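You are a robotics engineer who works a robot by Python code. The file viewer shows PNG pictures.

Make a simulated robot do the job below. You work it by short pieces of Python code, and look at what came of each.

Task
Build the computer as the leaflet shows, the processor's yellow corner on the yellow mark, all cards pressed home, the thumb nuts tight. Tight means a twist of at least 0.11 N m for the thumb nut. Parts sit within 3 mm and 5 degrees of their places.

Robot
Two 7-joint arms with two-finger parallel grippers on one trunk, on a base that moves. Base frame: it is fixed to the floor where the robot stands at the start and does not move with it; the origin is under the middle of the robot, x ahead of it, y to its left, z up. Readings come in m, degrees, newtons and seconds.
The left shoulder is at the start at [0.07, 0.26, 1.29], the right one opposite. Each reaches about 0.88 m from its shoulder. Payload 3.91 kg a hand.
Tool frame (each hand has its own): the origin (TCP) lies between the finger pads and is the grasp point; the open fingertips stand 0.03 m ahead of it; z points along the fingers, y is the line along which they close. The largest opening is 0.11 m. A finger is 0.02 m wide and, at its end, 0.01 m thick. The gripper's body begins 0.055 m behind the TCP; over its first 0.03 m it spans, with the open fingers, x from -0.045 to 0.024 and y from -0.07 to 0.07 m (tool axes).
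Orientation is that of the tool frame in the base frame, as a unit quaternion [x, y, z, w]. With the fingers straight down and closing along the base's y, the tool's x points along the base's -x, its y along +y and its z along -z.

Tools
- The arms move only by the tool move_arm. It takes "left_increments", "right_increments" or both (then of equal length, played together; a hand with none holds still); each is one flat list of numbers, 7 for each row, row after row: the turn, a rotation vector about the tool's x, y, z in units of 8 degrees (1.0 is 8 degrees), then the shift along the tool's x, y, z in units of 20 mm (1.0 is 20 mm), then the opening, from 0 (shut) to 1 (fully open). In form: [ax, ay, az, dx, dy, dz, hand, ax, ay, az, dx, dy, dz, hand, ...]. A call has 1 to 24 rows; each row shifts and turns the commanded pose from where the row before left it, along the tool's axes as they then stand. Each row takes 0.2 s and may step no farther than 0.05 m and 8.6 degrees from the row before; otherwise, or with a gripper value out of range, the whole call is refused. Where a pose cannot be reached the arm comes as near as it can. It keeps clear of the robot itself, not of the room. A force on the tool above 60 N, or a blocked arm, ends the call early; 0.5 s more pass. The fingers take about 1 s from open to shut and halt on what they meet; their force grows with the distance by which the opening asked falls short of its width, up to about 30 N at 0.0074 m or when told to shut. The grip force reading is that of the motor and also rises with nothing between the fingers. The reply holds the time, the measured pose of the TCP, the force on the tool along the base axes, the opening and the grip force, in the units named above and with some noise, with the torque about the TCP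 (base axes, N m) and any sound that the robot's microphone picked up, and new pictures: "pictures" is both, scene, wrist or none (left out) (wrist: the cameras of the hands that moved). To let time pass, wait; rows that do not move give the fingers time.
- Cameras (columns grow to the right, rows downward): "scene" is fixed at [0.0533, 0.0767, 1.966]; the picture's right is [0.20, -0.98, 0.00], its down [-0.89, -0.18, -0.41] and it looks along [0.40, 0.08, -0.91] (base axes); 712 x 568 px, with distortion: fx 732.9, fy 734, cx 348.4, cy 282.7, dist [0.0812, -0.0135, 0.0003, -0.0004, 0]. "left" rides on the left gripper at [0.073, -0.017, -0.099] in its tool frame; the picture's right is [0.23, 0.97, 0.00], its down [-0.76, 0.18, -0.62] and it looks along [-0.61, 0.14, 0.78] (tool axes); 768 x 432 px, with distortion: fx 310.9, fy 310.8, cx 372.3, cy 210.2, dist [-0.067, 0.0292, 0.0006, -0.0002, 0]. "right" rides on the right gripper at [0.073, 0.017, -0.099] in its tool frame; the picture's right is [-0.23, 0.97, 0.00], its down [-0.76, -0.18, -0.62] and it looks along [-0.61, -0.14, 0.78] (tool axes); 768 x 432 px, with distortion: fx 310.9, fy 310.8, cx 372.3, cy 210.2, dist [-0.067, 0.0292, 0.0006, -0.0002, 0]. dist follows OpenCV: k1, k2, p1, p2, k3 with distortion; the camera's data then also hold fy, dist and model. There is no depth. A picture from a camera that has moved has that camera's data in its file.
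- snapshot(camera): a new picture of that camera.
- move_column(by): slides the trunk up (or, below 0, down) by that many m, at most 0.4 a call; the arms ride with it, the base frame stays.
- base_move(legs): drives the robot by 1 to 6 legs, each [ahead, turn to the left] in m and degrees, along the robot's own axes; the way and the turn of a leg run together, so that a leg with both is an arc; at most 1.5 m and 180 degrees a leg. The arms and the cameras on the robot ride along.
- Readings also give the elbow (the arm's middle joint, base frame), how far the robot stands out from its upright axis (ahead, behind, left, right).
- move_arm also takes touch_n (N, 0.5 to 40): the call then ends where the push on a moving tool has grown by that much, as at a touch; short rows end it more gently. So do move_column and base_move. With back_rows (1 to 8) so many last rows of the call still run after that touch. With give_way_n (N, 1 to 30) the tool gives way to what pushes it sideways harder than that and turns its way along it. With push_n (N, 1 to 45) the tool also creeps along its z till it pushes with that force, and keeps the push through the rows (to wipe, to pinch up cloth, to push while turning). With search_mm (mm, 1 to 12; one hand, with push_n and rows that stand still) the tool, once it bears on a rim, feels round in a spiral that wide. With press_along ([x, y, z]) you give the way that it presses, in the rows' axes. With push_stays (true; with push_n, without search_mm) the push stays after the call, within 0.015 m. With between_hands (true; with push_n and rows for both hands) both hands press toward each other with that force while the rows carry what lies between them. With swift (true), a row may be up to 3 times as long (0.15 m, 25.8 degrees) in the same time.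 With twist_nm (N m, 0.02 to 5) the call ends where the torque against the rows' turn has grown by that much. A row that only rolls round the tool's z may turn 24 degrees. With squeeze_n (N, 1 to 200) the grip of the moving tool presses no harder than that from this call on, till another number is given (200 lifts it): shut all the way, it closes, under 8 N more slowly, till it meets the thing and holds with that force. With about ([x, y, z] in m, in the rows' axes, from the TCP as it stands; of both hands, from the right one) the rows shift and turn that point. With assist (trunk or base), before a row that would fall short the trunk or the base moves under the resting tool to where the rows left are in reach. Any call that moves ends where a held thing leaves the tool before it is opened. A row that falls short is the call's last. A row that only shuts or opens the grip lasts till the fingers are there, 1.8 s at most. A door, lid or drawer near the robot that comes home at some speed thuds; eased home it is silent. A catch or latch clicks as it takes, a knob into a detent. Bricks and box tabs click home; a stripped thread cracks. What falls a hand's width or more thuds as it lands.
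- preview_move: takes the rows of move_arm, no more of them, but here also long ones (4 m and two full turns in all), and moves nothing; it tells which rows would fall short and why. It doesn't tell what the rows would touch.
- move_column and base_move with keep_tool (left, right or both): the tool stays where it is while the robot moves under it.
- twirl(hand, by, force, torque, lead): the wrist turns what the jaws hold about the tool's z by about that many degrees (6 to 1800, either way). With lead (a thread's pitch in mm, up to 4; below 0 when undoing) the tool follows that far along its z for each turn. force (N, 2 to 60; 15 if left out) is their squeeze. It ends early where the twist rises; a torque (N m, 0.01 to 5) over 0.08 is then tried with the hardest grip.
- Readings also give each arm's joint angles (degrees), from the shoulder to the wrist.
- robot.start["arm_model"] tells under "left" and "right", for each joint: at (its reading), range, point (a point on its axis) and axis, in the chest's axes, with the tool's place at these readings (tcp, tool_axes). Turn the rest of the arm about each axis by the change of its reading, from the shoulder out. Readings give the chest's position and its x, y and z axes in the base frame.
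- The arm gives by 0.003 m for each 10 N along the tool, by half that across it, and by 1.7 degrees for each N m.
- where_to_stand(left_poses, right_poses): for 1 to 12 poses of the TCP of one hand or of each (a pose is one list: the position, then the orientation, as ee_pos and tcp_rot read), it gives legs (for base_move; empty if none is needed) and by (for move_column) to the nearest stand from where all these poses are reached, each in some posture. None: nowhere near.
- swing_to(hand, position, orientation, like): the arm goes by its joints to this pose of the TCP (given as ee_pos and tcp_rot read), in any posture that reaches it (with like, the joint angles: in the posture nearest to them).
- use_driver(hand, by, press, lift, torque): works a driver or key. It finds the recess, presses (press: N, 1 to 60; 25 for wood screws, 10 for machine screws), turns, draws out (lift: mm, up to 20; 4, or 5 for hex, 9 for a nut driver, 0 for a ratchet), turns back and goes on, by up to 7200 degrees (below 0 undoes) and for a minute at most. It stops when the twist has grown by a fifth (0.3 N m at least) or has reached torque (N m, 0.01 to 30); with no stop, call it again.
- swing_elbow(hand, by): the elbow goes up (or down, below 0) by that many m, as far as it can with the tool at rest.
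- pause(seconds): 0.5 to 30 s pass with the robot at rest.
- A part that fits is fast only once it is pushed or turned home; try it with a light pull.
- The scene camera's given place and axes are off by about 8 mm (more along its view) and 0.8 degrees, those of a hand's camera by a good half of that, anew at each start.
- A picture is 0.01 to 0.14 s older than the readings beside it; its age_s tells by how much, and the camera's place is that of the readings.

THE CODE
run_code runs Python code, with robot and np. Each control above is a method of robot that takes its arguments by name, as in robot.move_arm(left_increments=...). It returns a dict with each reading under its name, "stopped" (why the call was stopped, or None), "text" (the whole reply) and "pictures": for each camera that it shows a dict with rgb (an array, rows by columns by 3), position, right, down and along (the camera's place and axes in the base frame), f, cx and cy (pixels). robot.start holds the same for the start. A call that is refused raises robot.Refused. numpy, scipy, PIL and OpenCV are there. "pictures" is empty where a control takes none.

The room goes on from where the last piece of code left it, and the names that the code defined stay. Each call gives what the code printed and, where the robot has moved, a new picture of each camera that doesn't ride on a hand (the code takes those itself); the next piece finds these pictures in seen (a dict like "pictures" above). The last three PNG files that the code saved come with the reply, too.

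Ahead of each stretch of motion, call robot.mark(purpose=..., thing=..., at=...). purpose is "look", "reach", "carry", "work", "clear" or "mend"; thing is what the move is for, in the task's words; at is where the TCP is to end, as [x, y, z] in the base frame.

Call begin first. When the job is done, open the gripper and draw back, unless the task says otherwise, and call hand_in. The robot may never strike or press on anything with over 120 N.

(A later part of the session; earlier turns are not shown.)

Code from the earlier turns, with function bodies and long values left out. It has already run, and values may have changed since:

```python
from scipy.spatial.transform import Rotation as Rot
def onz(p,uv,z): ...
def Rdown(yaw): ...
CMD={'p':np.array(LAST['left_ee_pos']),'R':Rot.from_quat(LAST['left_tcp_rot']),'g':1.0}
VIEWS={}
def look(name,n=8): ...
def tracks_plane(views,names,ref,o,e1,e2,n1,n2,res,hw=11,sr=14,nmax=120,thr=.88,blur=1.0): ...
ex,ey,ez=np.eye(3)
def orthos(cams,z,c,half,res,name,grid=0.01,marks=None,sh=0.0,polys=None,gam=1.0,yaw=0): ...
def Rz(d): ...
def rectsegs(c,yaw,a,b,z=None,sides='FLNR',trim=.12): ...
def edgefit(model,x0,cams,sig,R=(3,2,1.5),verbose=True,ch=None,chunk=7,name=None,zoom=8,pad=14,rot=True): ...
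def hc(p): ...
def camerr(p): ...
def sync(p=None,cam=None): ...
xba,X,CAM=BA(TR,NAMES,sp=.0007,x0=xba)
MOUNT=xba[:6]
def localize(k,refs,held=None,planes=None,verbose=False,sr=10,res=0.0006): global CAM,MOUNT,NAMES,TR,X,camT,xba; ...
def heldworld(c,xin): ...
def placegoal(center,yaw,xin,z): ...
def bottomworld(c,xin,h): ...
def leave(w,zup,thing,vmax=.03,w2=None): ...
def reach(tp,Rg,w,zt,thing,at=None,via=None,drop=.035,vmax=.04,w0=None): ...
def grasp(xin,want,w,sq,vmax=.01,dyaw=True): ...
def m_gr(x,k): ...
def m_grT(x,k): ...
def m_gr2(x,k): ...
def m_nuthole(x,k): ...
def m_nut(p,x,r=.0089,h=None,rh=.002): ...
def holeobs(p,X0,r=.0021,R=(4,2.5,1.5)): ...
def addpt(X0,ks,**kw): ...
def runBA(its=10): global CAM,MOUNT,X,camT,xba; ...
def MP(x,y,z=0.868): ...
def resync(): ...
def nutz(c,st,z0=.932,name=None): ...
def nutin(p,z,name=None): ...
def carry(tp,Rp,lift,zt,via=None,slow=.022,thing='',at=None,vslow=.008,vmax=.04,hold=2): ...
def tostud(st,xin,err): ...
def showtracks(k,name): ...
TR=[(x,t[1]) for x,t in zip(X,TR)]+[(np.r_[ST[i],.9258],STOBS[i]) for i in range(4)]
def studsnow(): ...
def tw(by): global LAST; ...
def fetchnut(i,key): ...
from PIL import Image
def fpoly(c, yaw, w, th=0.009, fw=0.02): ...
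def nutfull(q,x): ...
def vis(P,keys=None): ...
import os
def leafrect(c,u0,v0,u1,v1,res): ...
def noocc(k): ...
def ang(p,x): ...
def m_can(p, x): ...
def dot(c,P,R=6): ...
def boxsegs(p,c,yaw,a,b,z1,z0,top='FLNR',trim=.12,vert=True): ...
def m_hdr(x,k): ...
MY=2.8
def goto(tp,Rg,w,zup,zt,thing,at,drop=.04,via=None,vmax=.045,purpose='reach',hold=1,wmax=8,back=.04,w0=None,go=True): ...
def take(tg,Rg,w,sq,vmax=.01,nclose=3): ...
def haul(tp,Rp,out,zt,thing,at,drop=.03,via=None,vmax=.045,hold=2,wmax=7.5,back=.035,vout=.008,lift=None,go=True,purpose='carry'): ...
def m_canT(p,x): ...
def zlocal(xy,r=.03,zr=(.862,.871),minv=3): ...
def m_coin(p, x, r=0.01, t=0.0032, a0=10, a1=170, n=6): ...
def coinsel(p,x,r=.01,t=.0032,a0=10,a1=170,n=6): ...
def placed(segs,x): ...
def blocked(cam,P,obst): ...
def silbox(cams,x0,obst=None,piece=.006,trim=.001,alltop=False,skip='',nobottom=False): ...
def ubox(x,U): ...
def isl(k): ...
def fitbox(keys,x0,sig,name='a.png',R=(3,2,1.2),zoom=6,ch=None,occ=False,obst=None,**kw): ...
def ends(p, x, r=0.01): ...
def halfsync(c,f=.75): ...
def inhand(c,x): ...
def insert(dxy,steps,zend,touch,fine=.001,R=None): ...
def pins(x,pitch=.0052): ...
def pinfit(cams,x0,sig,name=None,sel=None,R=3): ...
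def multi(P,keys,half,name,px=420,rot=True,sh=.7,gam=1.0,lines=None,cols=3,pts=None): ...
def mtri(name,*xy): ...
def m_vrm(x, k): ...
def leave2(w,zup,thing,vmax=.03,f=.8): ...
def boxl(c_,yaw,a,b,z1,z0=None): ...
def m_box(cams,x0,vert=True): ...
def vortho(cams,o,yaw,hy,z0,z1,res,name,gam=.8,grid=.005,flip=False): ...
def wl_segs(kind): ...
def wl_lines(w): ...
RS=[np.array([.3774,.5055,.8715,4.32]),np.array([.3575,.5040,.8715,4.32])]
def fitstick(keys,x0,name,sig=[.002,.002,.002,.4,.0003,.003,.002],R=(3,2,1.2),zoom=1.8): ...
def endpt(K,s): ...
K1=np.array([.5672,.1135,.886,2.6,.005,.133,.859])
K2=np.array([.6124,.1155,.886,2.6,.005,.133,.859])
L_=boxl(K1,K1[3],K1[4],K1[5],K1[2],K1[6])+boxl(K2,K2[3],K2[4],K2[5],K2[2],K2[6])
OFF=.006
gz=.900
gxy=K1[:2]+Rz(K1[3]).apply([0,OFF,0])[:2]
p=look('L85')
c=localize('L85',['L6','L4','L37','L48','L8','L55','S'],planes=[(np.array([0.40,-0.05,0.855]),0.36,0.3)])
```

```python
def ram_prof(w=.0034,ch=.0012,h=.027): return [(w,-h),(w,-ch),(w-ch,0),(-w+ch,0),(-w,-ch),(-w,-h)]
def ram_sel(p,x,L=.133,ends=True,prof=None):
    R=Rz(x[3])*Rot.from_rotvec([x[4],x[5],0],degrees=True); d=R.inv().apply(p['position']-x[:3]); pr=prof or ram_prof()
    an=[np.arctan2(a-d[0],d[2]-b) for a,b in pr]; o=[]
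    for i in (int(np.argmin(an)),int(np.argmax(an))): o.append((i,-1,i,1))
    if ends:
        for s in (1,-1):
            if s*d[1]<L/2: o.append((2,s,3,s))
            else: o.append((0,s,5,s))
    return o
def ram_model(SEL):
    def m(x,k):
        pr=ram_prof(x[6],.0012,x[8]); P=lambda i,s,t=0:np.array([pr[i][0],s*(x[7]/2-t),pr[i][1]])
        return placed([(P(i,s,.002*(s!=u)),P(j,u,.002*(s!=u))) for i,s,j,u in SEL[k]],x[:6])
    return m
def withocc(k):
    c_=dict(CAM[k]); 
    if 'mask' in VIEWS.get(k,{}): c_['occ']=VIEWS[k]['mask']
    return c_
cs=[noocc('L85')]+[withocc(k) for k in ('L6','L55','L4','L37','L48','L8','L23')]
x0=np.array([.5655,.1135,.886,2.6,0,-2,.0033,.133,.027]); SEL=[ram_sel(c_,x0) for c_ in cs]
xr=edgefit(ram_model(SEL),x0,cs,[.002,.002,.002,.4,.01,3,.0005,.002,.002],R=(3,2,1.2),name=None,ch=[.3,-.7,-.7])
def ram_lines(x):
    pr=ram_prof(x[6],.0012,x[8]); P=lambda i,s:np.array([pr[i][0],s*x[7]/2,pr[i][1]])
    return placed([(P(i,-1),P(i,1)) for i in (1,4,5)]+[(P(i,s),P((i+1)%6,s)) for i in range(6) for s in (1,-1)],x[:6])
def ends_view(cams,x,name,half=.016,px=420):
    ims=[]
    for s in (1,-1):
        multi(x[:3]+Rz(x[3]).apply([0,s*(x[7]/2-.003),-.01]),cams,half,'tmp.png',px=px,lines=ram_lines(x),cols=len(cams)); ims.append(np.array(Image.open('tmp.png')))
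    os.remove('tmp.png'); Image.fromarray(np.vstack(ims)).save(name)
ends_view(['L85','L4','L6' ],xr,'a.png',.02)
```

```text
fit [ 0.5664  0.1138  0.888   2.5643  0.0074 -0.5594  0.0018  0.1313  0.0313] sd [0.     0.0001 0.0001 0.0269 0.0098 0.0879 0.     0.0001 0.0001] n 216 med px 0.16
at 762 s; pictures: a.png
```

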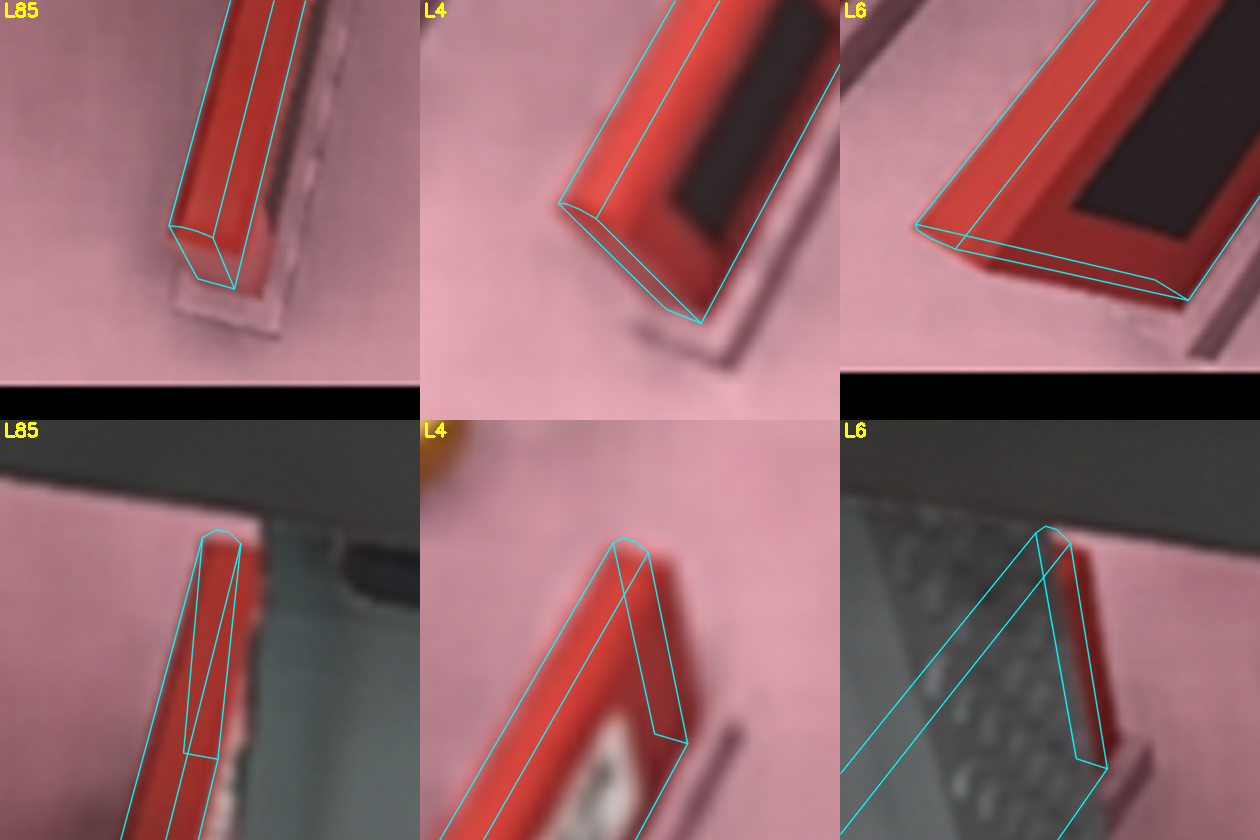

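```python
RK=np.array([.5653,.1140,.886,2.56,0,0,.0033,.133,.027])
halfsync(c,.7)
gxy=RK[:2]+Rz(RK[3]).apply([0,OFF,0])[:2]
r=take(np.r_[gxy,.900],Rdown(-90+RK[3]),.018,30,vmax=.012)
p=look('L86'); RH=((-.075,.064),(-.005,.005),(.012,.048))
c=localize('L86',['L85','L6','L37','L48'],planes=[(np.array([0.40,-0.05,0.855]),0.36,0.3)],held=RH); XIN=inhand(c,RK[:4]); print(XIN)
ends_view(['L85','L86'],RK,'a.png',.02,px=500); Image.fromarray(p['rgb']).save('b.png')
```

```text
shift [0.08 0.3  0.02]
7 rows: every row is in reach
t 764.1 pos [0.567  0.1201 0.9007] err mm [2.  0.1 0.7] rot err [-0.15 -0.33  0.12] F [-0.8, -1.0, 0.0] T [-0.03, 0.08, -0.03] w 0.0053 gf 29.7
   q [87.1, 37.9, -112.3, 90.2, -65.6, -2.4, 54.2] chest z 1.2914 stopped: None
   | left joints allow a turn about the tool's z of: [230.0, -120.0]
L86 25 tracks; tcp [0.5652 0.1207 0.9003] err to cmd [0.2  0.73 0.25] [-0.1  -0.23  0.08] mount [ 3.33  0.07 -4.17]
[-0.0003 -0.0067 -0.0143 -0.0807]
at 764 s; pictures: scene, a.png, b.png
```

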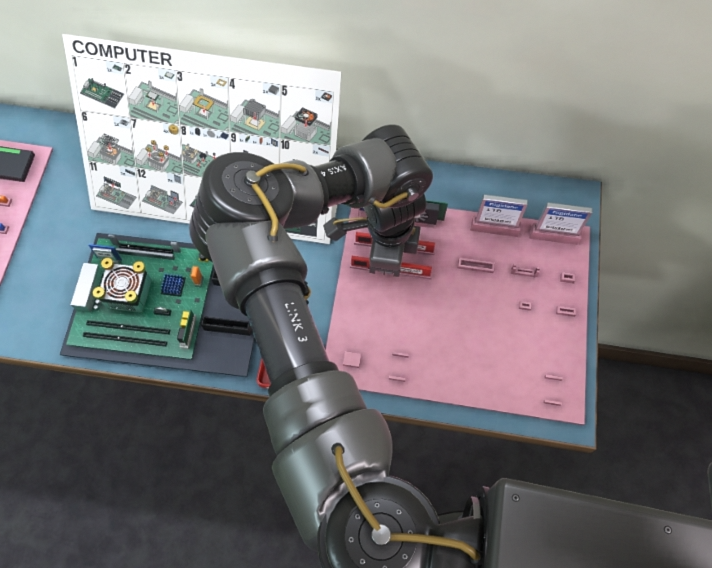

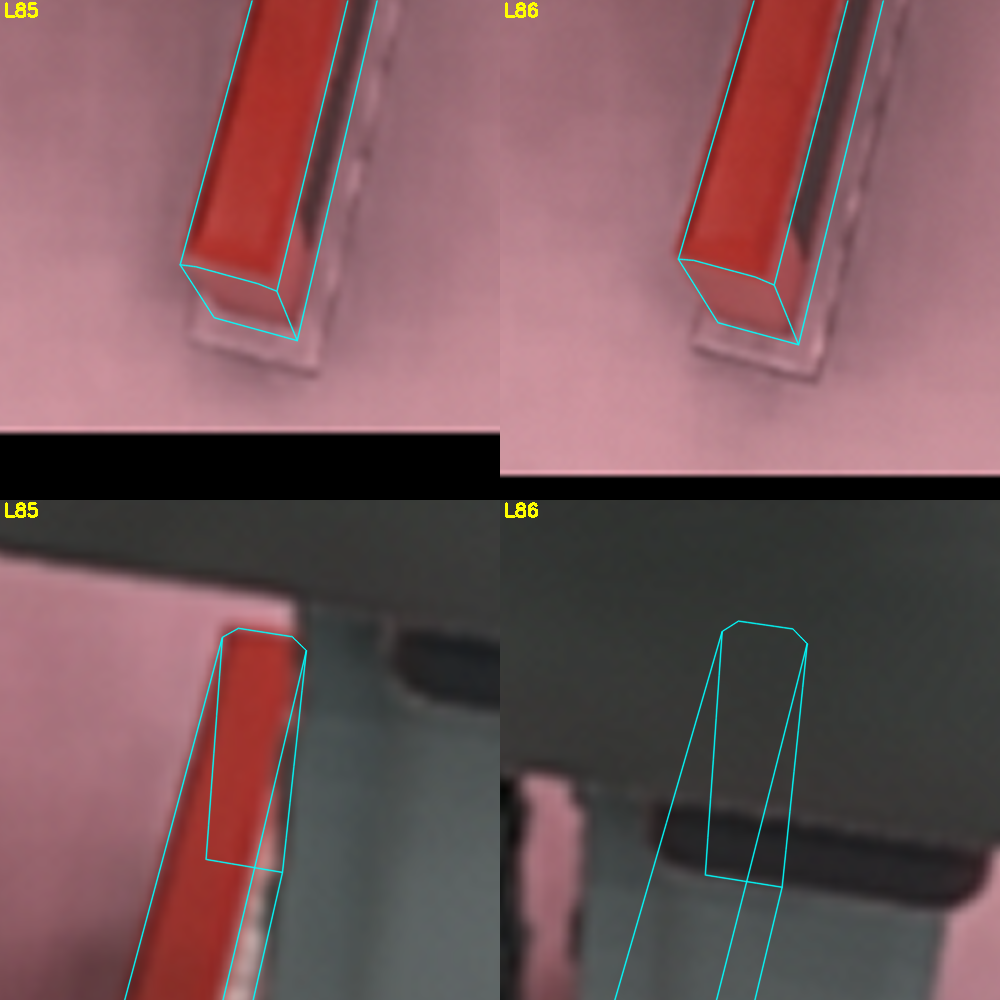

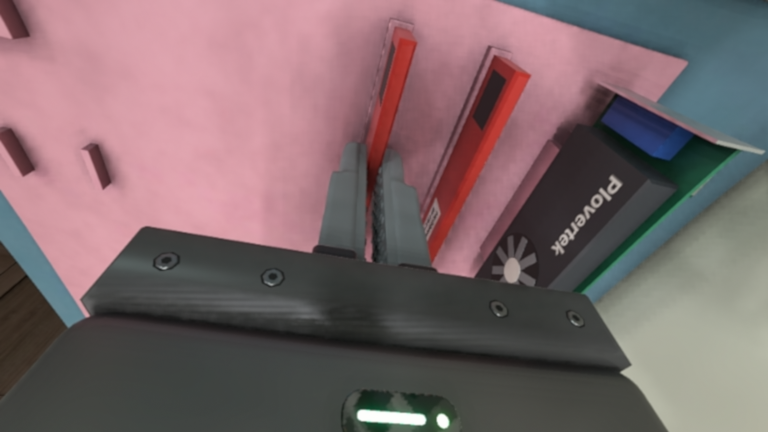

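```python
XIN[0]=0; XIN[3]=0; XIN[1]=-.0069
tp,Rp=placegoal(RS[0],RS[0][3],XIN,RS[0][2]+.032-XIN[2]+.006); tp[0]-=.0008; print(tp)
r=haul(tp,Rp,.006,.992,'memory stick',[tp[0],tp[1],.914],drop=.075,back=.025,via=[((.392,.41,.992),Rp,0)])
if r:
    p=look('L87'); camerr(p); Image.fromarray(p['rgb']).save('a.png')
    c=localize('L87',['L83','L66','L57','L50','L39','L47','L75'],held=RH,planes=[(np.array([0.33,0.42,0.868]),0.2,0.22)]); hw,hy=heldworld(c,XIN); print(hw,hy,RS[0])
    HX=np.r_[hw,hy,0,0,.0031,.133,.027]
    sl=sum([rectsegs(s_[:3],s_[3],.0074,.132,trim=0) for s_ in RS],[])
    multi(RS[0][:3]+[-.008,.05,.012],[c],.035,'b.png',px=1000,gam=.7,lines=ram_lines(HX)+sl)
```

```text
[0.3761 0.5124 0.9238]
21 rows: every row is in reach
t 768.4 pos [0.377  0.5127 0.9227] err mm [ 0.9  0.3 -1.1] rot err [-0.4  -0.1  -0.27] F [-0.2, 1.1, -0.1] T [-0.02, 0.02, -0.06] w 0.0053 gf 30.0
   q [95.6, 82.4, -121.1, 73.6, -65.4, 8.0, -3.9] chest z 1.2888 stopped: None
   | left joints allow a turn about the tool's z of: [170.0, -170.0]
cam-derived tcp err mm [ 0.13  0.16 -1.04] rot [-0.14 -0.11 -0.27]
L87 5 tracks; tcp [0.3766 0.5135 0.9224] err to cmd [ 0.55  1.15 -1.32] [-0.13 -0.12 -0.28] mount [ 3.35  0.06 -4.23]
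[0.3771 0.5066 0.9082] 4.039050636567856 [0.3774 0.5055 0.8715 4.32  ]
at 768 s; pictures: scene, a.png, b.png
```

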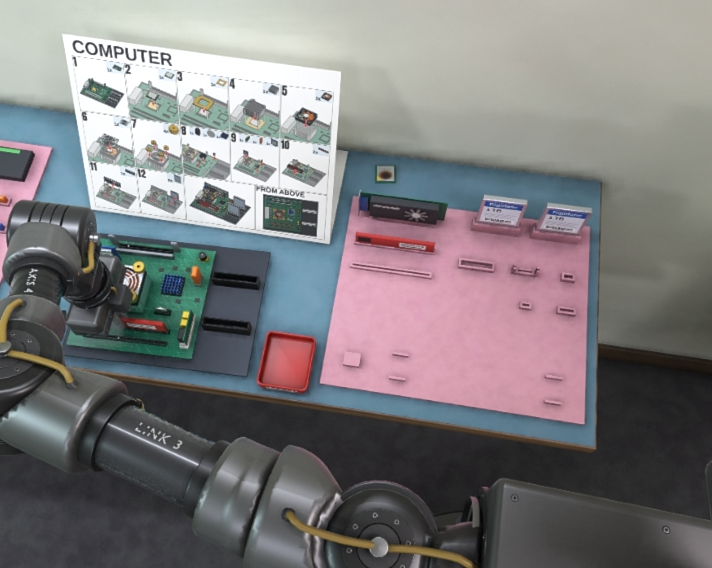

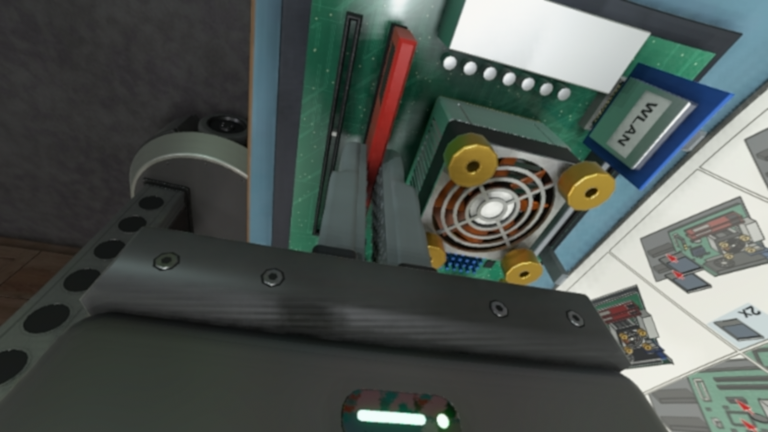

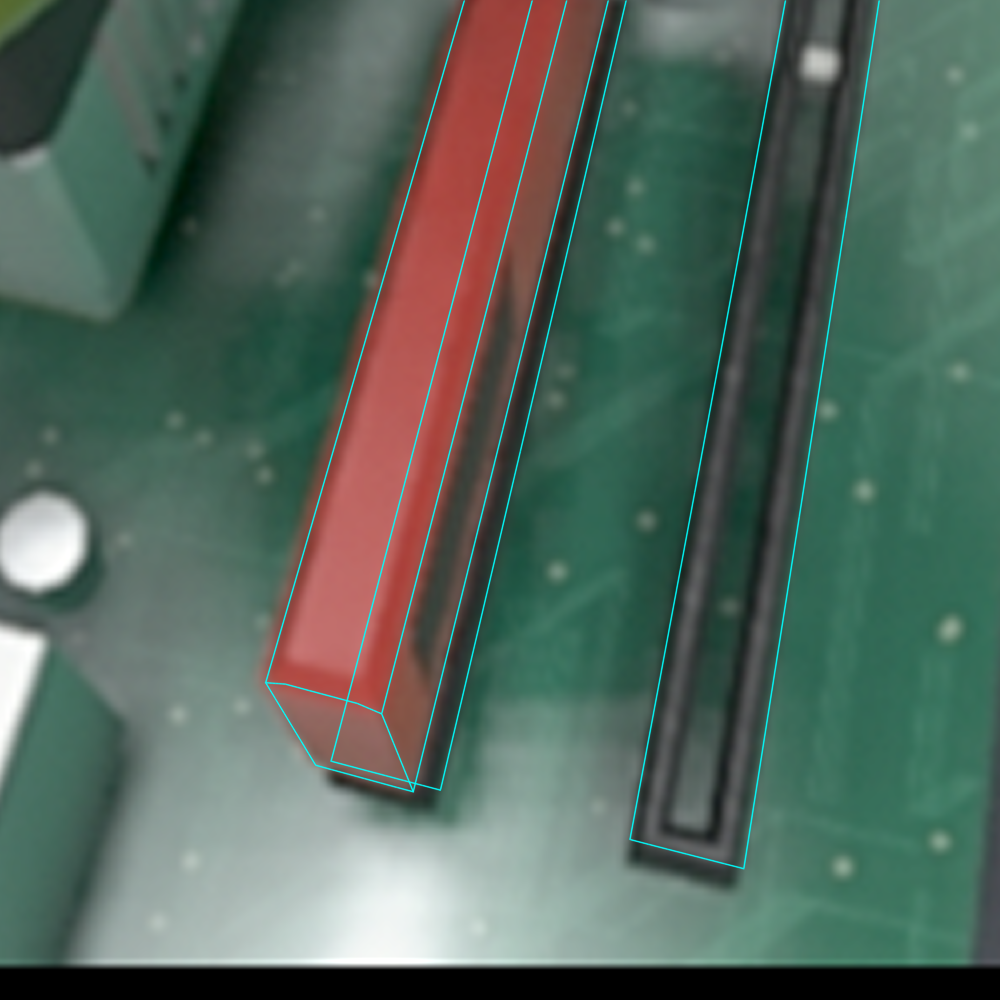

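```python
KEY=[np.array([.3766,.5154,.8717]),np.array([.3567,.5139,.8719])]
print('key off',(onz(c,dot(c,KEY[1],4),KEY[1][2])-KEY[1])*1000)
q=noocc(c)
x0=np.r_[RS[1],.0074,.132,.868]
SG=[s for s in silbox([q],x0,[],piece=.01)[0] if s[0][1]>-.3 or s[0][0]<0]
xx=edgefit(lambda x,k:[(ubox(x,A),ubox(x,B)) for A,B in SG],x0,[q],[.002,.002,1e-5,.3,.0005,1e-5,1e-5],R=(2.5,1.5,1.2),ch=[0,1,0],name='a.png',zoom=4); print((xx-x0)[:2]*1000,xx[3])
orthos([q],.8715,(.366,.555),(.02,.025),.00005,'b.png',grid=.005,sh=.5,gam=.6,polys=[[s[0] for s in rectsegs(r_[:3],r_[3],.0074,.132,trim=0)] for r_ in RS])
```

```text
key off [0.2073 0.0929 0.    ]
fit [0.3576 0.505  0.8715 4.351  0.0074 0.132  0.868 ] sd [0.     0.0001 0.     0.0349 0.     0.     0.    ] n 56 med px 0.08
[0.1035 1.0351] 4.350977606324437
at 768 s; pictures: a.png, b.png
```

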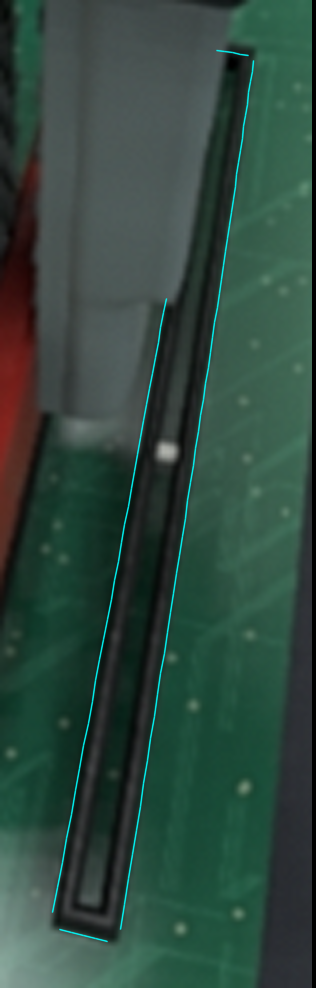

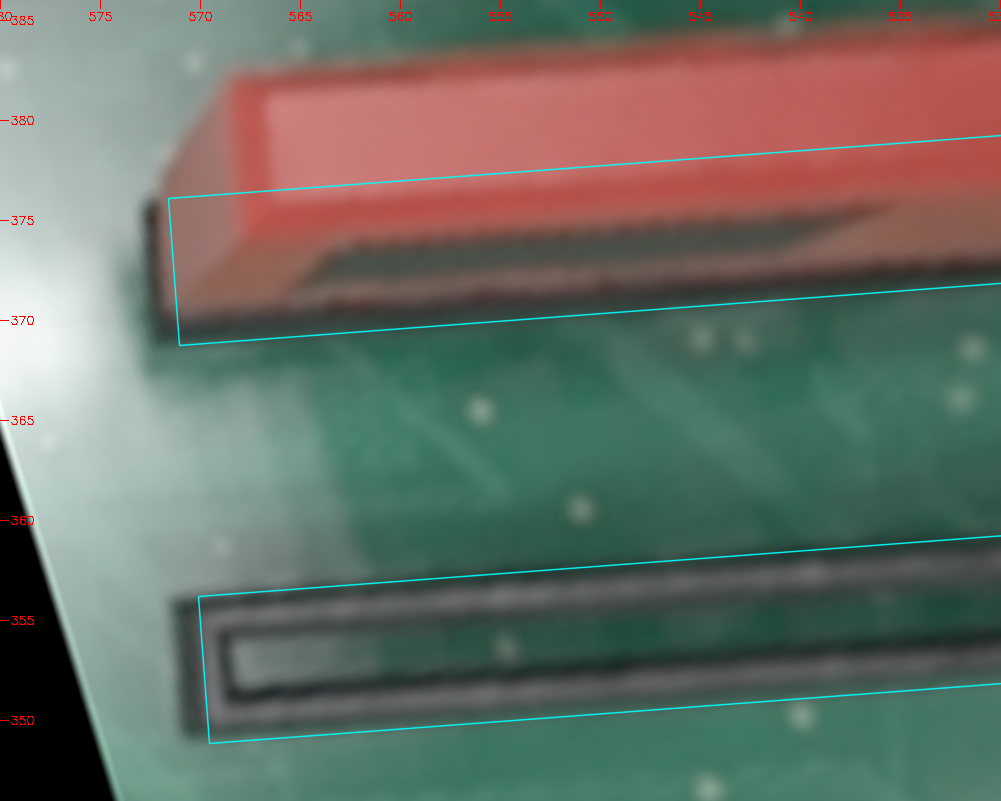

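```python
sync(p,cam=c)
r=insert([-.0001,-.0007],[.001,.0012,.0014,.0014,.0014,.0014,.0012,.0012],.897,28,R=Rdown(-90+4.33))
p=look('L88'); c=localize('L88',['L87','L83','L66','L57','L50'],held=RH,planes=[(np.array([0.33,0.42,0.868]),0.2,0.22)]); hw,hy=heldworld(c,XIN); print(hw,hy,RS[0])
HX=np.r_[hw,hy,0,0,.0031,.133,.027]
multi(RS[0][:3]+[-.008,.05,.012],[c],.035,'b.png',px=1000,gam=.7,lines=ram_lines(HX)+sl)
```

```text
sync shift mm [ 0.55  1.15 -1.32] [-0.13 -0.12 -0.28]
23 rows
t 772.6 pos [0.3768 0.5111 0.9134] err mm [ 0.3 -1.7 16.2] rot err [ 0.17 -0.16  0.21] F [-1.4, -1.7, 3.1] T [-0.01, 0.11, -0.01] w 0.0053 gf 29.6
   q [93.4, 81.8, -120.9, 73.5, -63.5, 7.8, -2.6] chest z 1.2894 stopped: stopped in row 19 (left hand): the force on the tool changed by as much as was asked; the commanded pose now lies on the row's line, as far along as the tool got
   | left joints allow a turn about the tool's z of: [170.0, -170.0]
   | heard: snap
   | stopped in row 19 (left hand): the force on the tool changed by as much as was asked; the commanded pose now lies on the row's line, as far along as the tool got
L88 55 tracks; tcp [0.3768 0.5118 0.912 ] err to cmd [ 0.29 -1.07 -1.39] [ 0.34 -0.15  0.22] mount [ 3.35  0.06 -4.23]
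[0.3774 0.505  0.8977] 4.546660353451847 [0.3774 0.5055 0.8715 4.32  ]
at 773 s; pictures: scene, b.png
```

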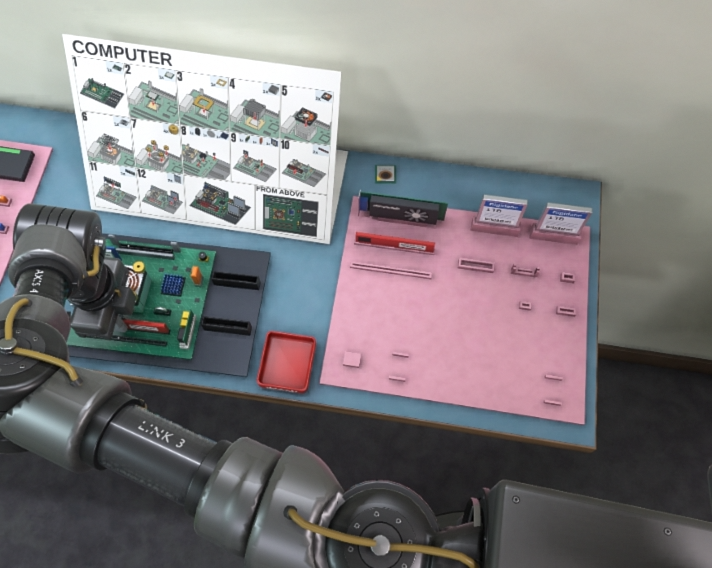

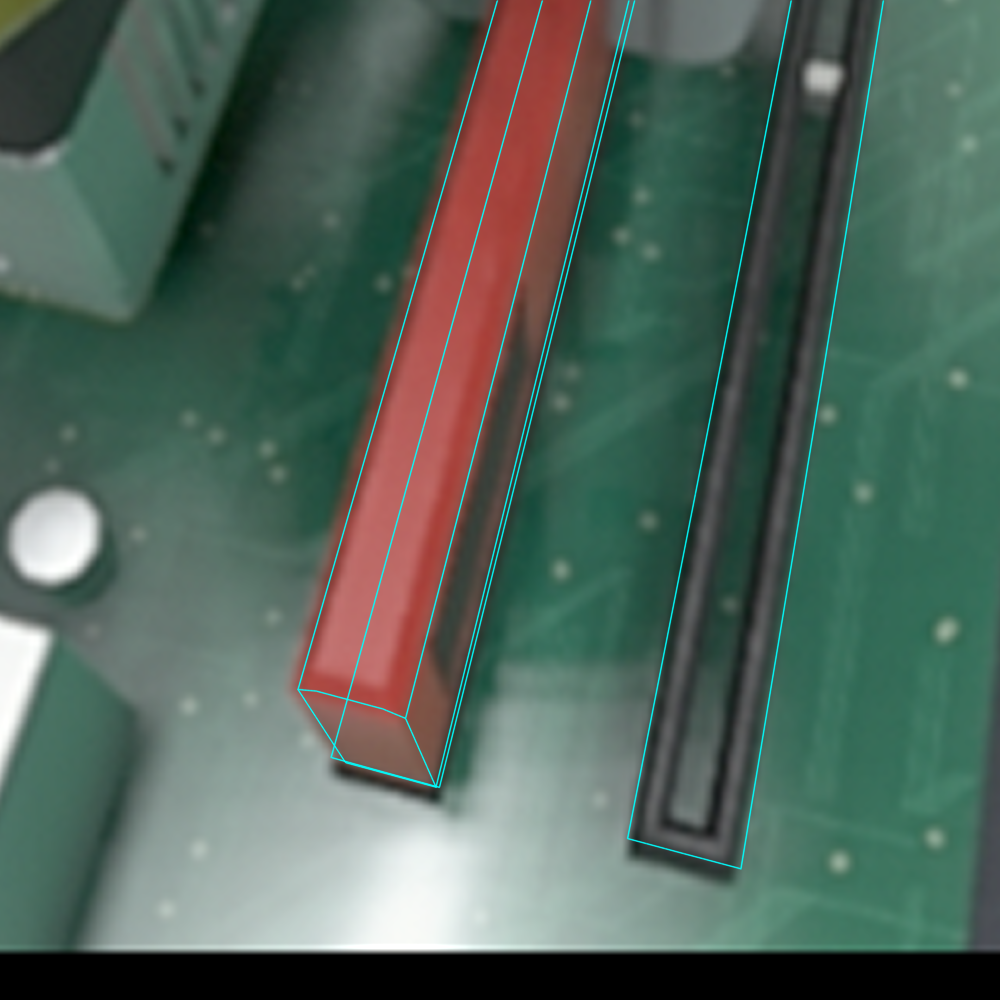

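```python
RK2=RK.copy(); RK2[:2]=[.6108,.1158]; RK2[6]=.0031
ends_view(['L85','L86','L37','L55'],RK2,'c.png',.02,px=380)
CMD['p'][2]=.9125
leave2(.0105,.966,'memory stick',vmax=.022)
OFF2=.003
gz=.900; gxy=RK2[:2]+Rz(RK2[3]).apply([0,OFF2,0])[:2]
r=goto(np.r_[gxy,gz+.022],Rdown(-90+RK2[3]),.02,0,.98,'memory stick',[gxy[0],gxy[1],gz],hold=2,drop=.04)
p=look('L89'); camerr(p); c=localize('L89',['L85','L86','L6','L37','L48','L55'],planes=[(np.array([0.40,-0.05,0.855]),0.36,0.3)])
Image.fromarray(p['rgb']).save('a.png')
ends_view(['L89'],RK2,'b.png',.02,px=500)
```

```text
t 775.2 pos [0.3789 0.5132 0.9661] err mm [2.4 0.4 0.1] rot err [ 0.17 -0.16  0.21] F [0.6, 0.8, -0.1] T [-0.01, 0.02, 0.0] w 0.0103 gf 0.0
   q [100.6, 84.3, -115.8, 74.9, -75.5, 4.8, -5.1] chest z 1.2896 stopped: None
   | left joints allow a turn about the tool's z of: [170.0, -170.0]
16 rows: every row is in reach
t 778.5 pos [0.613  0.1195 0.9199] err mm [ 2.3  0.7 -2.1] rot err [ 0.01 -0.32  0.44] F [-0.7, 0.6, 0.3] T [0.0, 0.01, -0.02] w 0.0193 gf 0.0
   q [89.8, 32.6, -114.4, 78.8, -65.7, 4.3, 49.4] chest z 1.2946 stopped: None
   | left joints allow a turn about the tool's z of: [230.0, -130.0]
cam-derived tcp err mm [ 1.58  0.36 -2.09] rot [ 0.11 -0.15  0.35]
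L89 15 tracks; tcp [0.6124 0.1199 0.9201] err to cmd [ 1.76  1.12 -1.95] [ 0.14 -0.16  0.38] mount [ 3.35  0.07 -4.24]
at 779 s; pictures: scene, c.png, a.png, b.png
```

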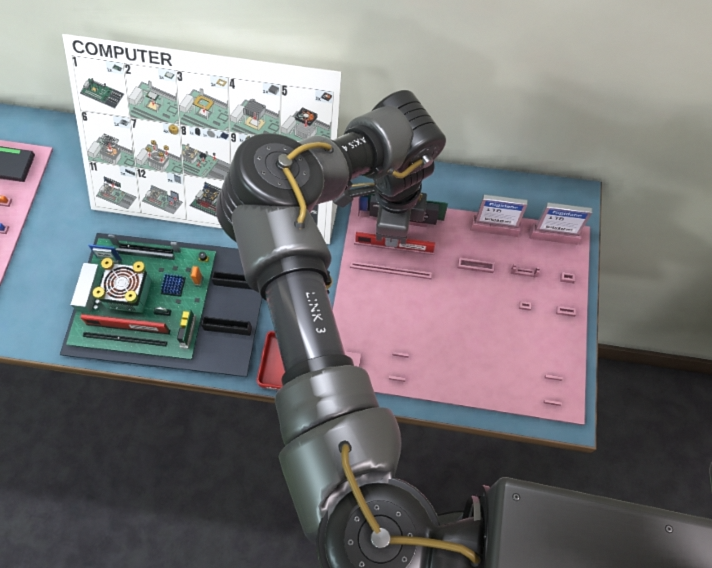

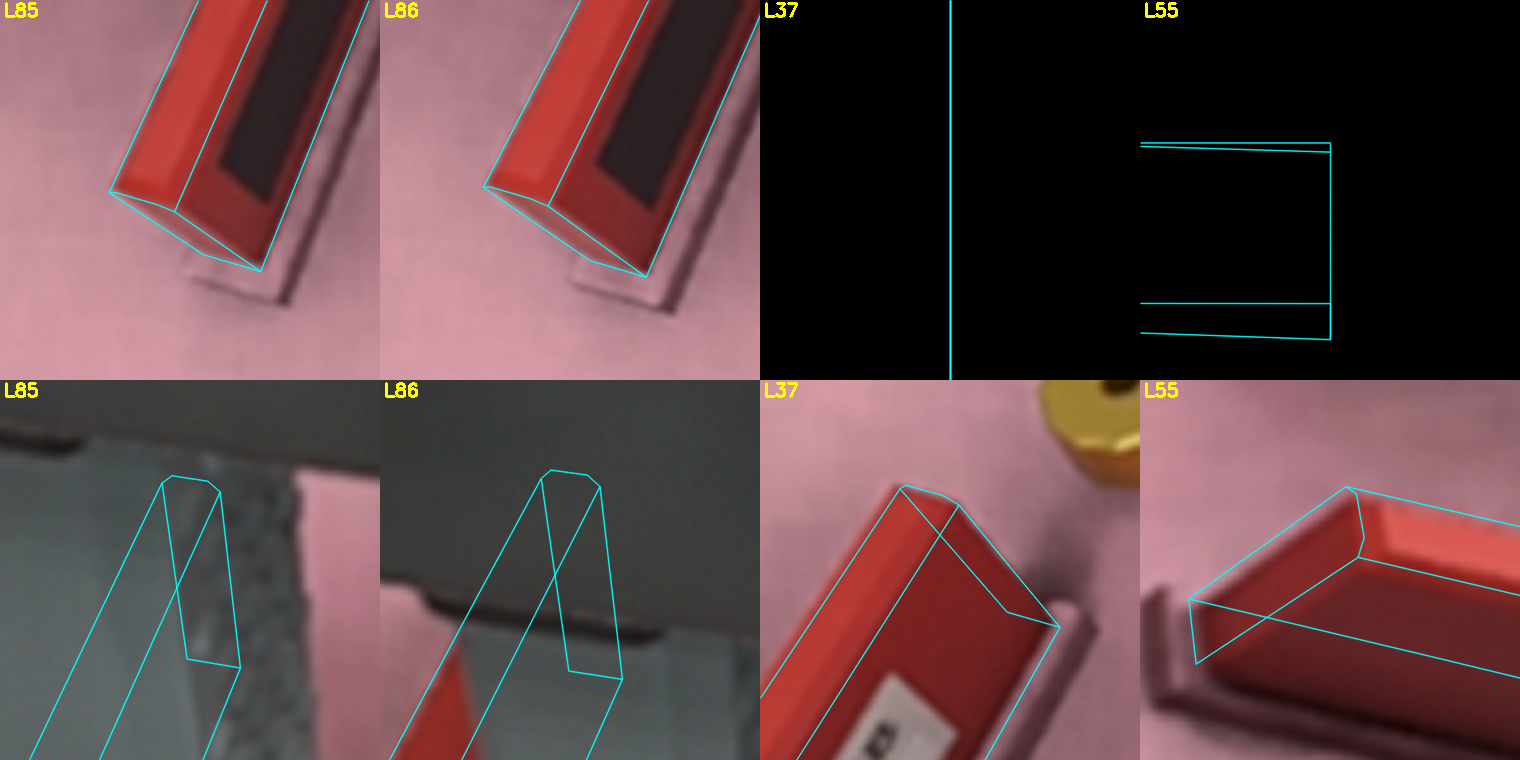

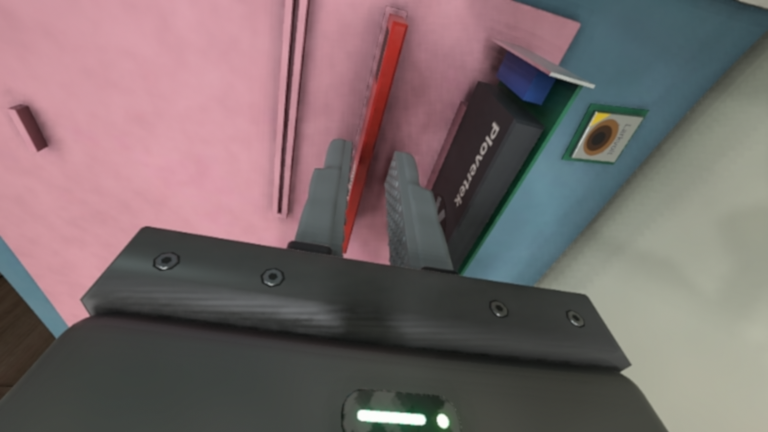

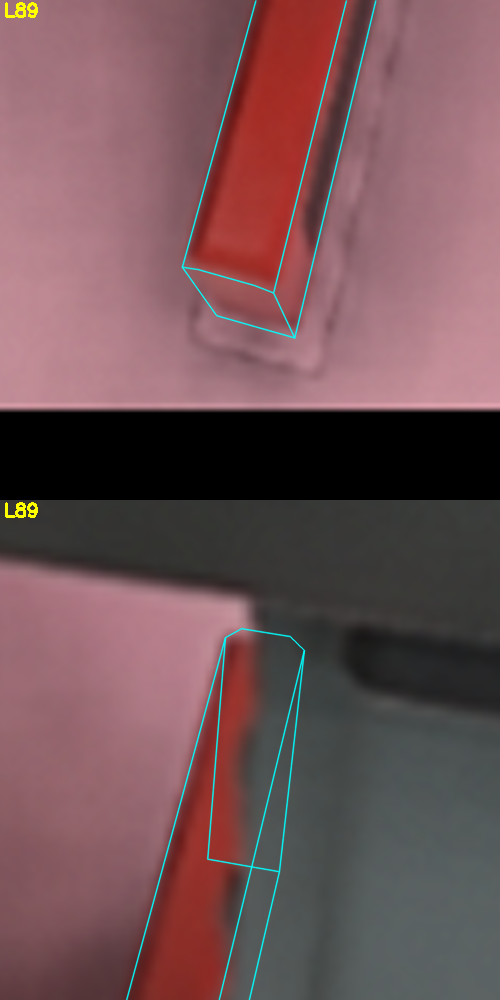

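```python
RK2[0]-=.0002; halfsync(c,.8)
gxy=RK2[:2]+Rz(RK2[3]).apply([0,OFF2,0])[:2]
r=take(np.r_[gxy,.900],Rdown(-90+RK2[3]),.018,30,vmax=.012)
p=look('L90'); c=localize('L90',['L89','L85','L86','L48'],planes=[(np.array([0.40,-0.05,0.855]),0.36,0.3)],held=RH); XIN=inhand(c,RK2[:4]); print(XIN)
multi(RK2[:3]+[-.003,.06,-.012],[c],.02,'b.png',px=600,lines=ram_lines(RK2))
```

```text
shift [ 1.41  0.9  -1.56]
7 rows: every row is in reach
t 780.4 pos [0.6113 0.1184 0.9015] err mm [ 0.8 -0.4  1.5] rot err [ 0.    0.   -0.05] F [-3.1, -0.3, -0.1] T [-0.03, 0.1, 0.07] w 0.0053 gf 29.7
   q [87.7, 31.9, -114.7, 76.9, -64.2, 3.7, 48.1] chest z 1.2946 stopped: None
   | left joints allow a turn about the tool's z of: [230.0, -130.0]
L90 19 tracks; tcp [0.611  0.1195 0.9012] err to cmd [0.5  0.69 1.2 ] [ 0.14  0.04 -0.06] mount [ 3.36  0.06 -4.25]
[-0.0005 -0.0037 -0.0152  0.0604]
at 780 s; pictures: scene, b.png
```

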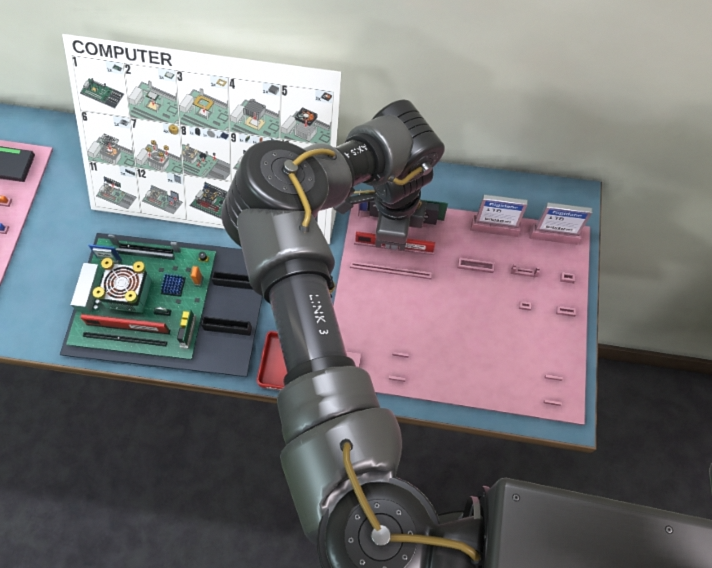

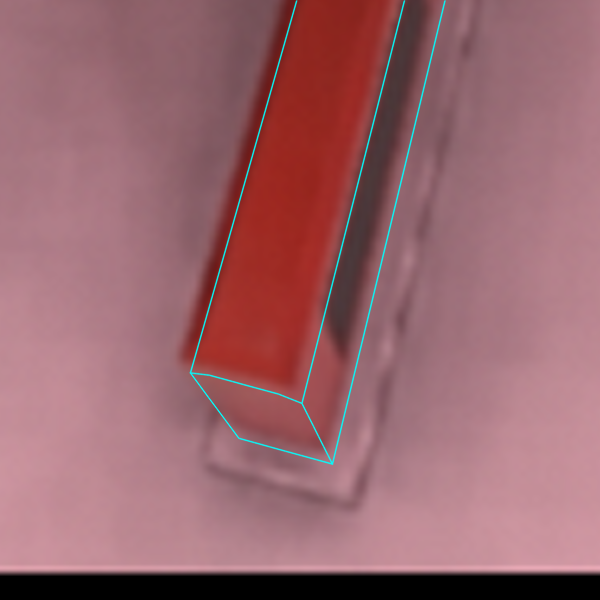

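```python
XIN[0]=0; XIN[3]=0; XIN[1]=-.0042
tp,Rp=placegoal(RS[1],RS[1][3],XIN,RS[1][2]+.031-XIN[2]+.006); tp[0]-=.001; print(tp)
r=haul(tp,Rp,.006,.975,'memory stick',[tp[0],tp[1],.913],drop=.05,back=.025,via=[((.378,.41,.975),Rp,0)])
if r:
    p=look('L91'); camerr(p); Image.fromarray(p['rgb']).save('a.png')
    c=localize('L91',['L87','L88','L83','L66','L57','L50','L39'],held=RH,planes=[(np.array([0.33,0.42,0.868]),0.2,0.22)]); hw,hy=heldworld(c,XIN); print(hw,hy,RS[1])
    HX=np.r_[hw,hy,0,0,.0031,.133,.027]; H1=np.array([.3775,.5053,.8985,4.33,0,0,.0031,.133,.027])
    multi(RS[1][:3]+[.005,.05,.012],[c],.035,'b.png',px=1000,gam=.7,lines=ram_lines(HX)+ram_lines(H1)+sl)
```

```text
[0.3562 0.5082 0.9237]
21 rows: every row is in reach
t 784.7 pos [0.3575 0.509  0.9249] err mm [1.3 0.8 1.2] rot err [-0.24 -0.09 -0.02] F [-0.1, -0.5, -0.1] T [0.01, 0.02, 0.04] w 0.0053 gf 29.9
   q [93.2, 85.7, -118.1, 77.7, -65.6, 5.6, -3.3] chest z 1.2961 stopped: None
   | left joints allow a turn about the tool's z of: [170.0, -170.0]
cam-derived tcp err mm [0.44 1.39 1.93] rot [-0.14 -0.09  0.09]
L91 34 tracks; tcp [0.355  0.509  0.9249] err to cmd [-1.21  0.77  1.26] [-0.18 -0.06  0.03] mount [ 3.37  0.06 -4.14]
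[0.3553 0.5047 0.9098] 4.3483983396486625 [0.3575 0.504  0.8715 4.32  ]
at 785 s; pictures: scene, a.png, b.png
```

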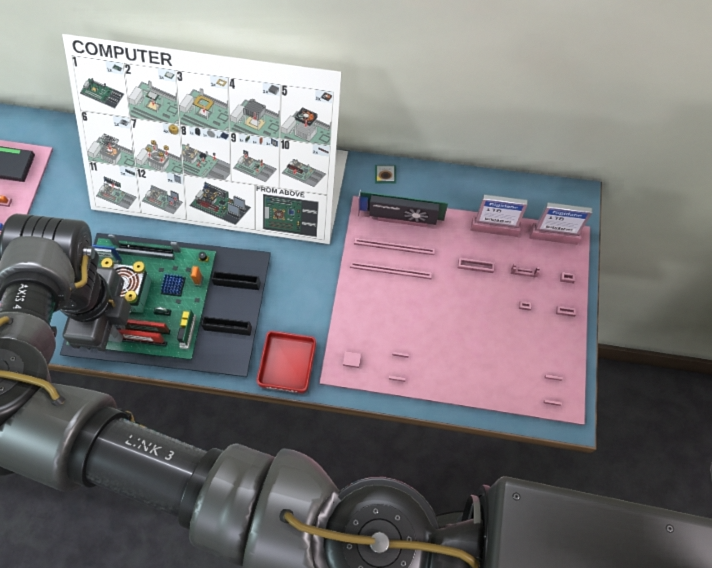

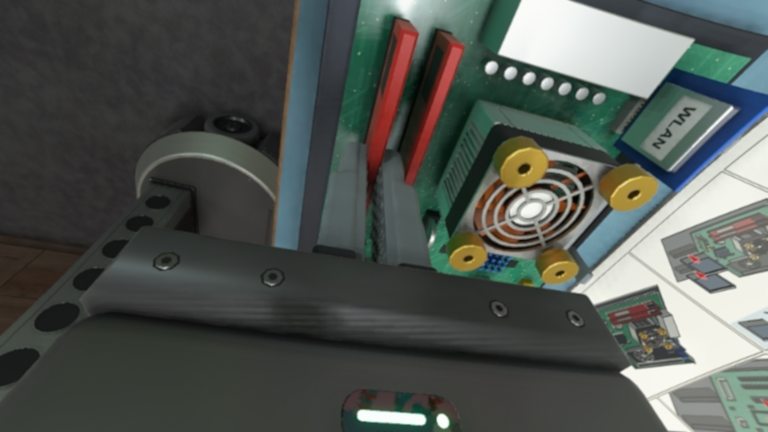

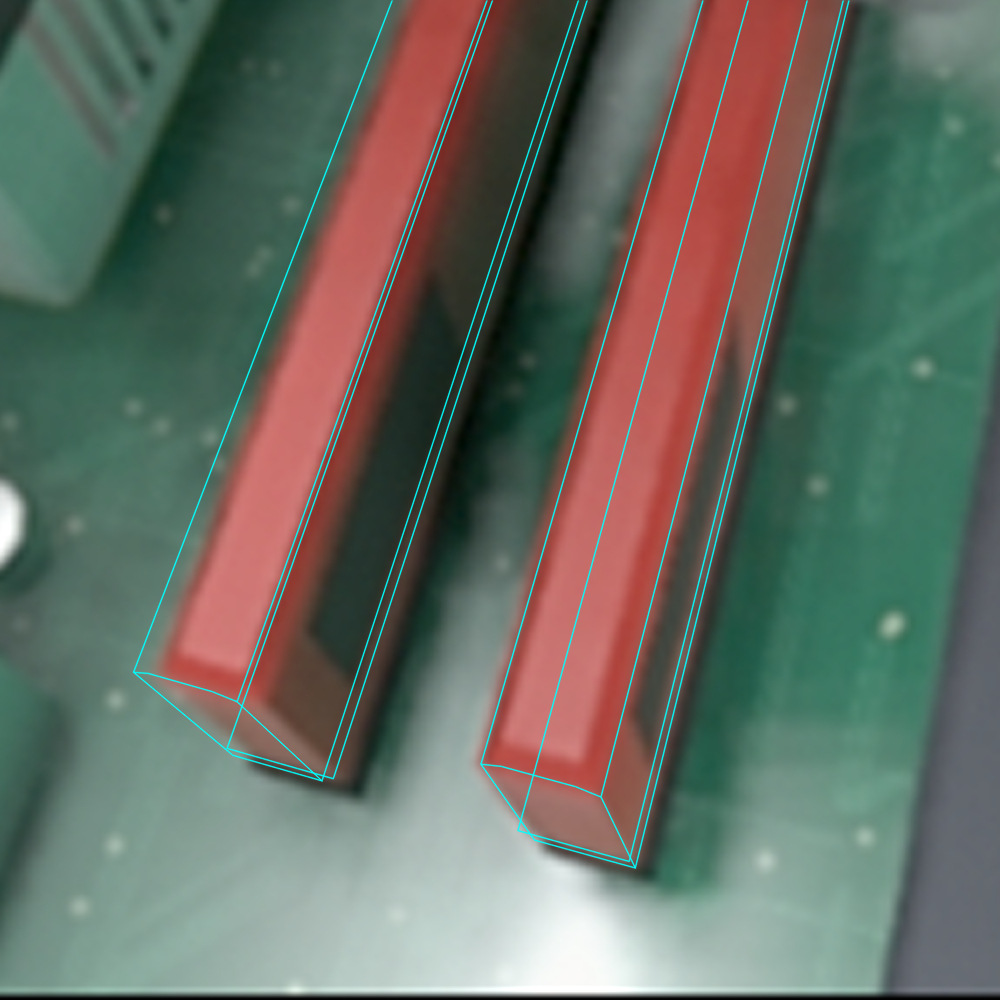

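```python
def dropview(k):
    global TR,X
    new=[]
    for x_,t in zip(X,TR):
        d={a:b for a,b in t[1].items() if a!=k}
        if k in t[1] and list(t[1])[0]==k: continue
        if len(d)>1: new.append((x_,d))
    TR=new; X=np.array([t[0] for t in TR])
for x_,t in zip(X,TR):
    if 'L91' in t[1]: print(x_.round(4),list(t[1]))
```

```text
[0.4036 0.5635 0.8596] ['L91', 'L87', 'L88']
[0.4149 0.564  0.8584] ['L91', 'L87', 'L88']
[0.4258 0.5652 0.8581] ['L91', 'L87', 'L88']
[0.4377 0.5658 0.8572] ['L91', 'L87', 'L88']
[0.3994 0.573  0.8733] ['L91', 'L87', 'L88']
[0.4485 0.5671 0.8572] ['L91', 'L87', 'L88']
[0.4595 0.5676 0.8571] ['L91', 'L87', 'L88']
[0.4818 0.5784 0.8723] ['L91', 'L87', 'L88']
[0.4712 0.5682 0.8568] ['L91', 'L87', 'L88']
[0.4893 0.5097 0.8669] ['L91', 'L87']
[0.4767 0.602  0.8757] ['L91', 'L87', 'L88']
[0.5029 0.5792 0.8797] ['L91', 'L87', 'L88']
[0.5049 0.5641 0.8794] ['L91', 'L87', 'L88']
[0.4892 0.5922 0.8686] ['L91', 'L87', 'L88']
[0.5019 0.5707 0.8781] ['L91', 'L87', 'L88']
[0.4069 0.5426 0.8884] ['L91', 'L87', 'L88']
[0.5033 0.553  0.8579] ['L91', 'L87', 'L88']
[0.4555 0.4906 0.8672] ['L91', 'L88']
[0.5008 0.5825 0.8739] ['L91', 'L87', 'L88']
[0.3793 0.5681 0.8675] ['L91', 'L50']
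[0.4101 0.5433 0.8534] ['L91', 'L87', 'L88']
[0.5058 0.5453 0.8771] ['L91', 'L87', 'L88']
[0.5073 0.5441 0.8593] ['L91', 'L87', 'L88']
[0.4768 0.56   0.8672] ['L91', 'L87', 'L88', 'L50', 'L39']
[0.501  0.5554 0.8744] ['L91', 'L87', 'L88']
[0.5018 0.5453 0.8549] ['L91', 'L87', 'L88']
[0.4594 0.5542 0.8668] ['L91', 'L57']
[0.5113 0.5407 0.8662] ['L91', 'L87']
[0.5013 0.5842 0.8647] ['L91', 'L87', 'L88']
[0.4849 0.5988 0.8731] ['L91', 'L87', 'L88']
[0.4113 0.5474 0.8907] ['L91', 'L88']
[0.3739 0.5634 0.8676] ['L91', 'L50']
[0.4823 0.5541 0.849 ] ['L91', 'L87', 'L88']
[0.4422 0.5596 0.8738] ['L91', 'L87', 'L88', 'L39']
at 785 s; pictures: none, as the robot has not moved
```

```python
def prune(zr=(.8655,.8705),keys=('L91','L88','L87')):
    global TR,X
    new=[(x_,t[1]) for x_,t in zip(X,TR) if not (list(t[1])[0] in keys and not zr[0]<x_[2]<zr[1])]
    print('dropped',len(TR)-len(new)); TR=new; X=np.array([t[0] for t in TR])
prune()
CV=dict(CAM); CV['L91']=hc(VIEWS['L91'])
new=tracks_plane(CV,['L91','L87','L88','L83','L50','L39','L45','L47'],'L91',np.array([.335,.50,.868]),ex,ey,int(.055/.0004),int(.10/.0004),.0004,sr=10,hw=11,nmax=60,blur=1.3,thr=.85)
print(len(new)); TR=TR+new; X=np.array([t[0] for t in TR]); runBA(); prune(); runBA()
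c=CAM['L91']; print(c['tcp'],MOUNT[:3]*1000); hw,hy=heldworld(c,XIN); print(hw,hy,RS[1]); HX=np.r_[hw,hy,0,0,.0031,.133,.027]
multi(RS[1][:3]+[.005,.05,.012],[c],.035,'b.png',px=1000,gam=.7,lines=ram_lines(HX)+ram_lines(H1)+sl)
```

```text
dropped 75
8
dropped 5
[0.3567 0.5095 0.9251] [ 3.3566  0.053  -4.2712]
[0.357  0.5053 0.9099] 4.363365435307955 [0.3575 0.504  0.8715 4.32  ]
at 785 s; pictures: b.png
```

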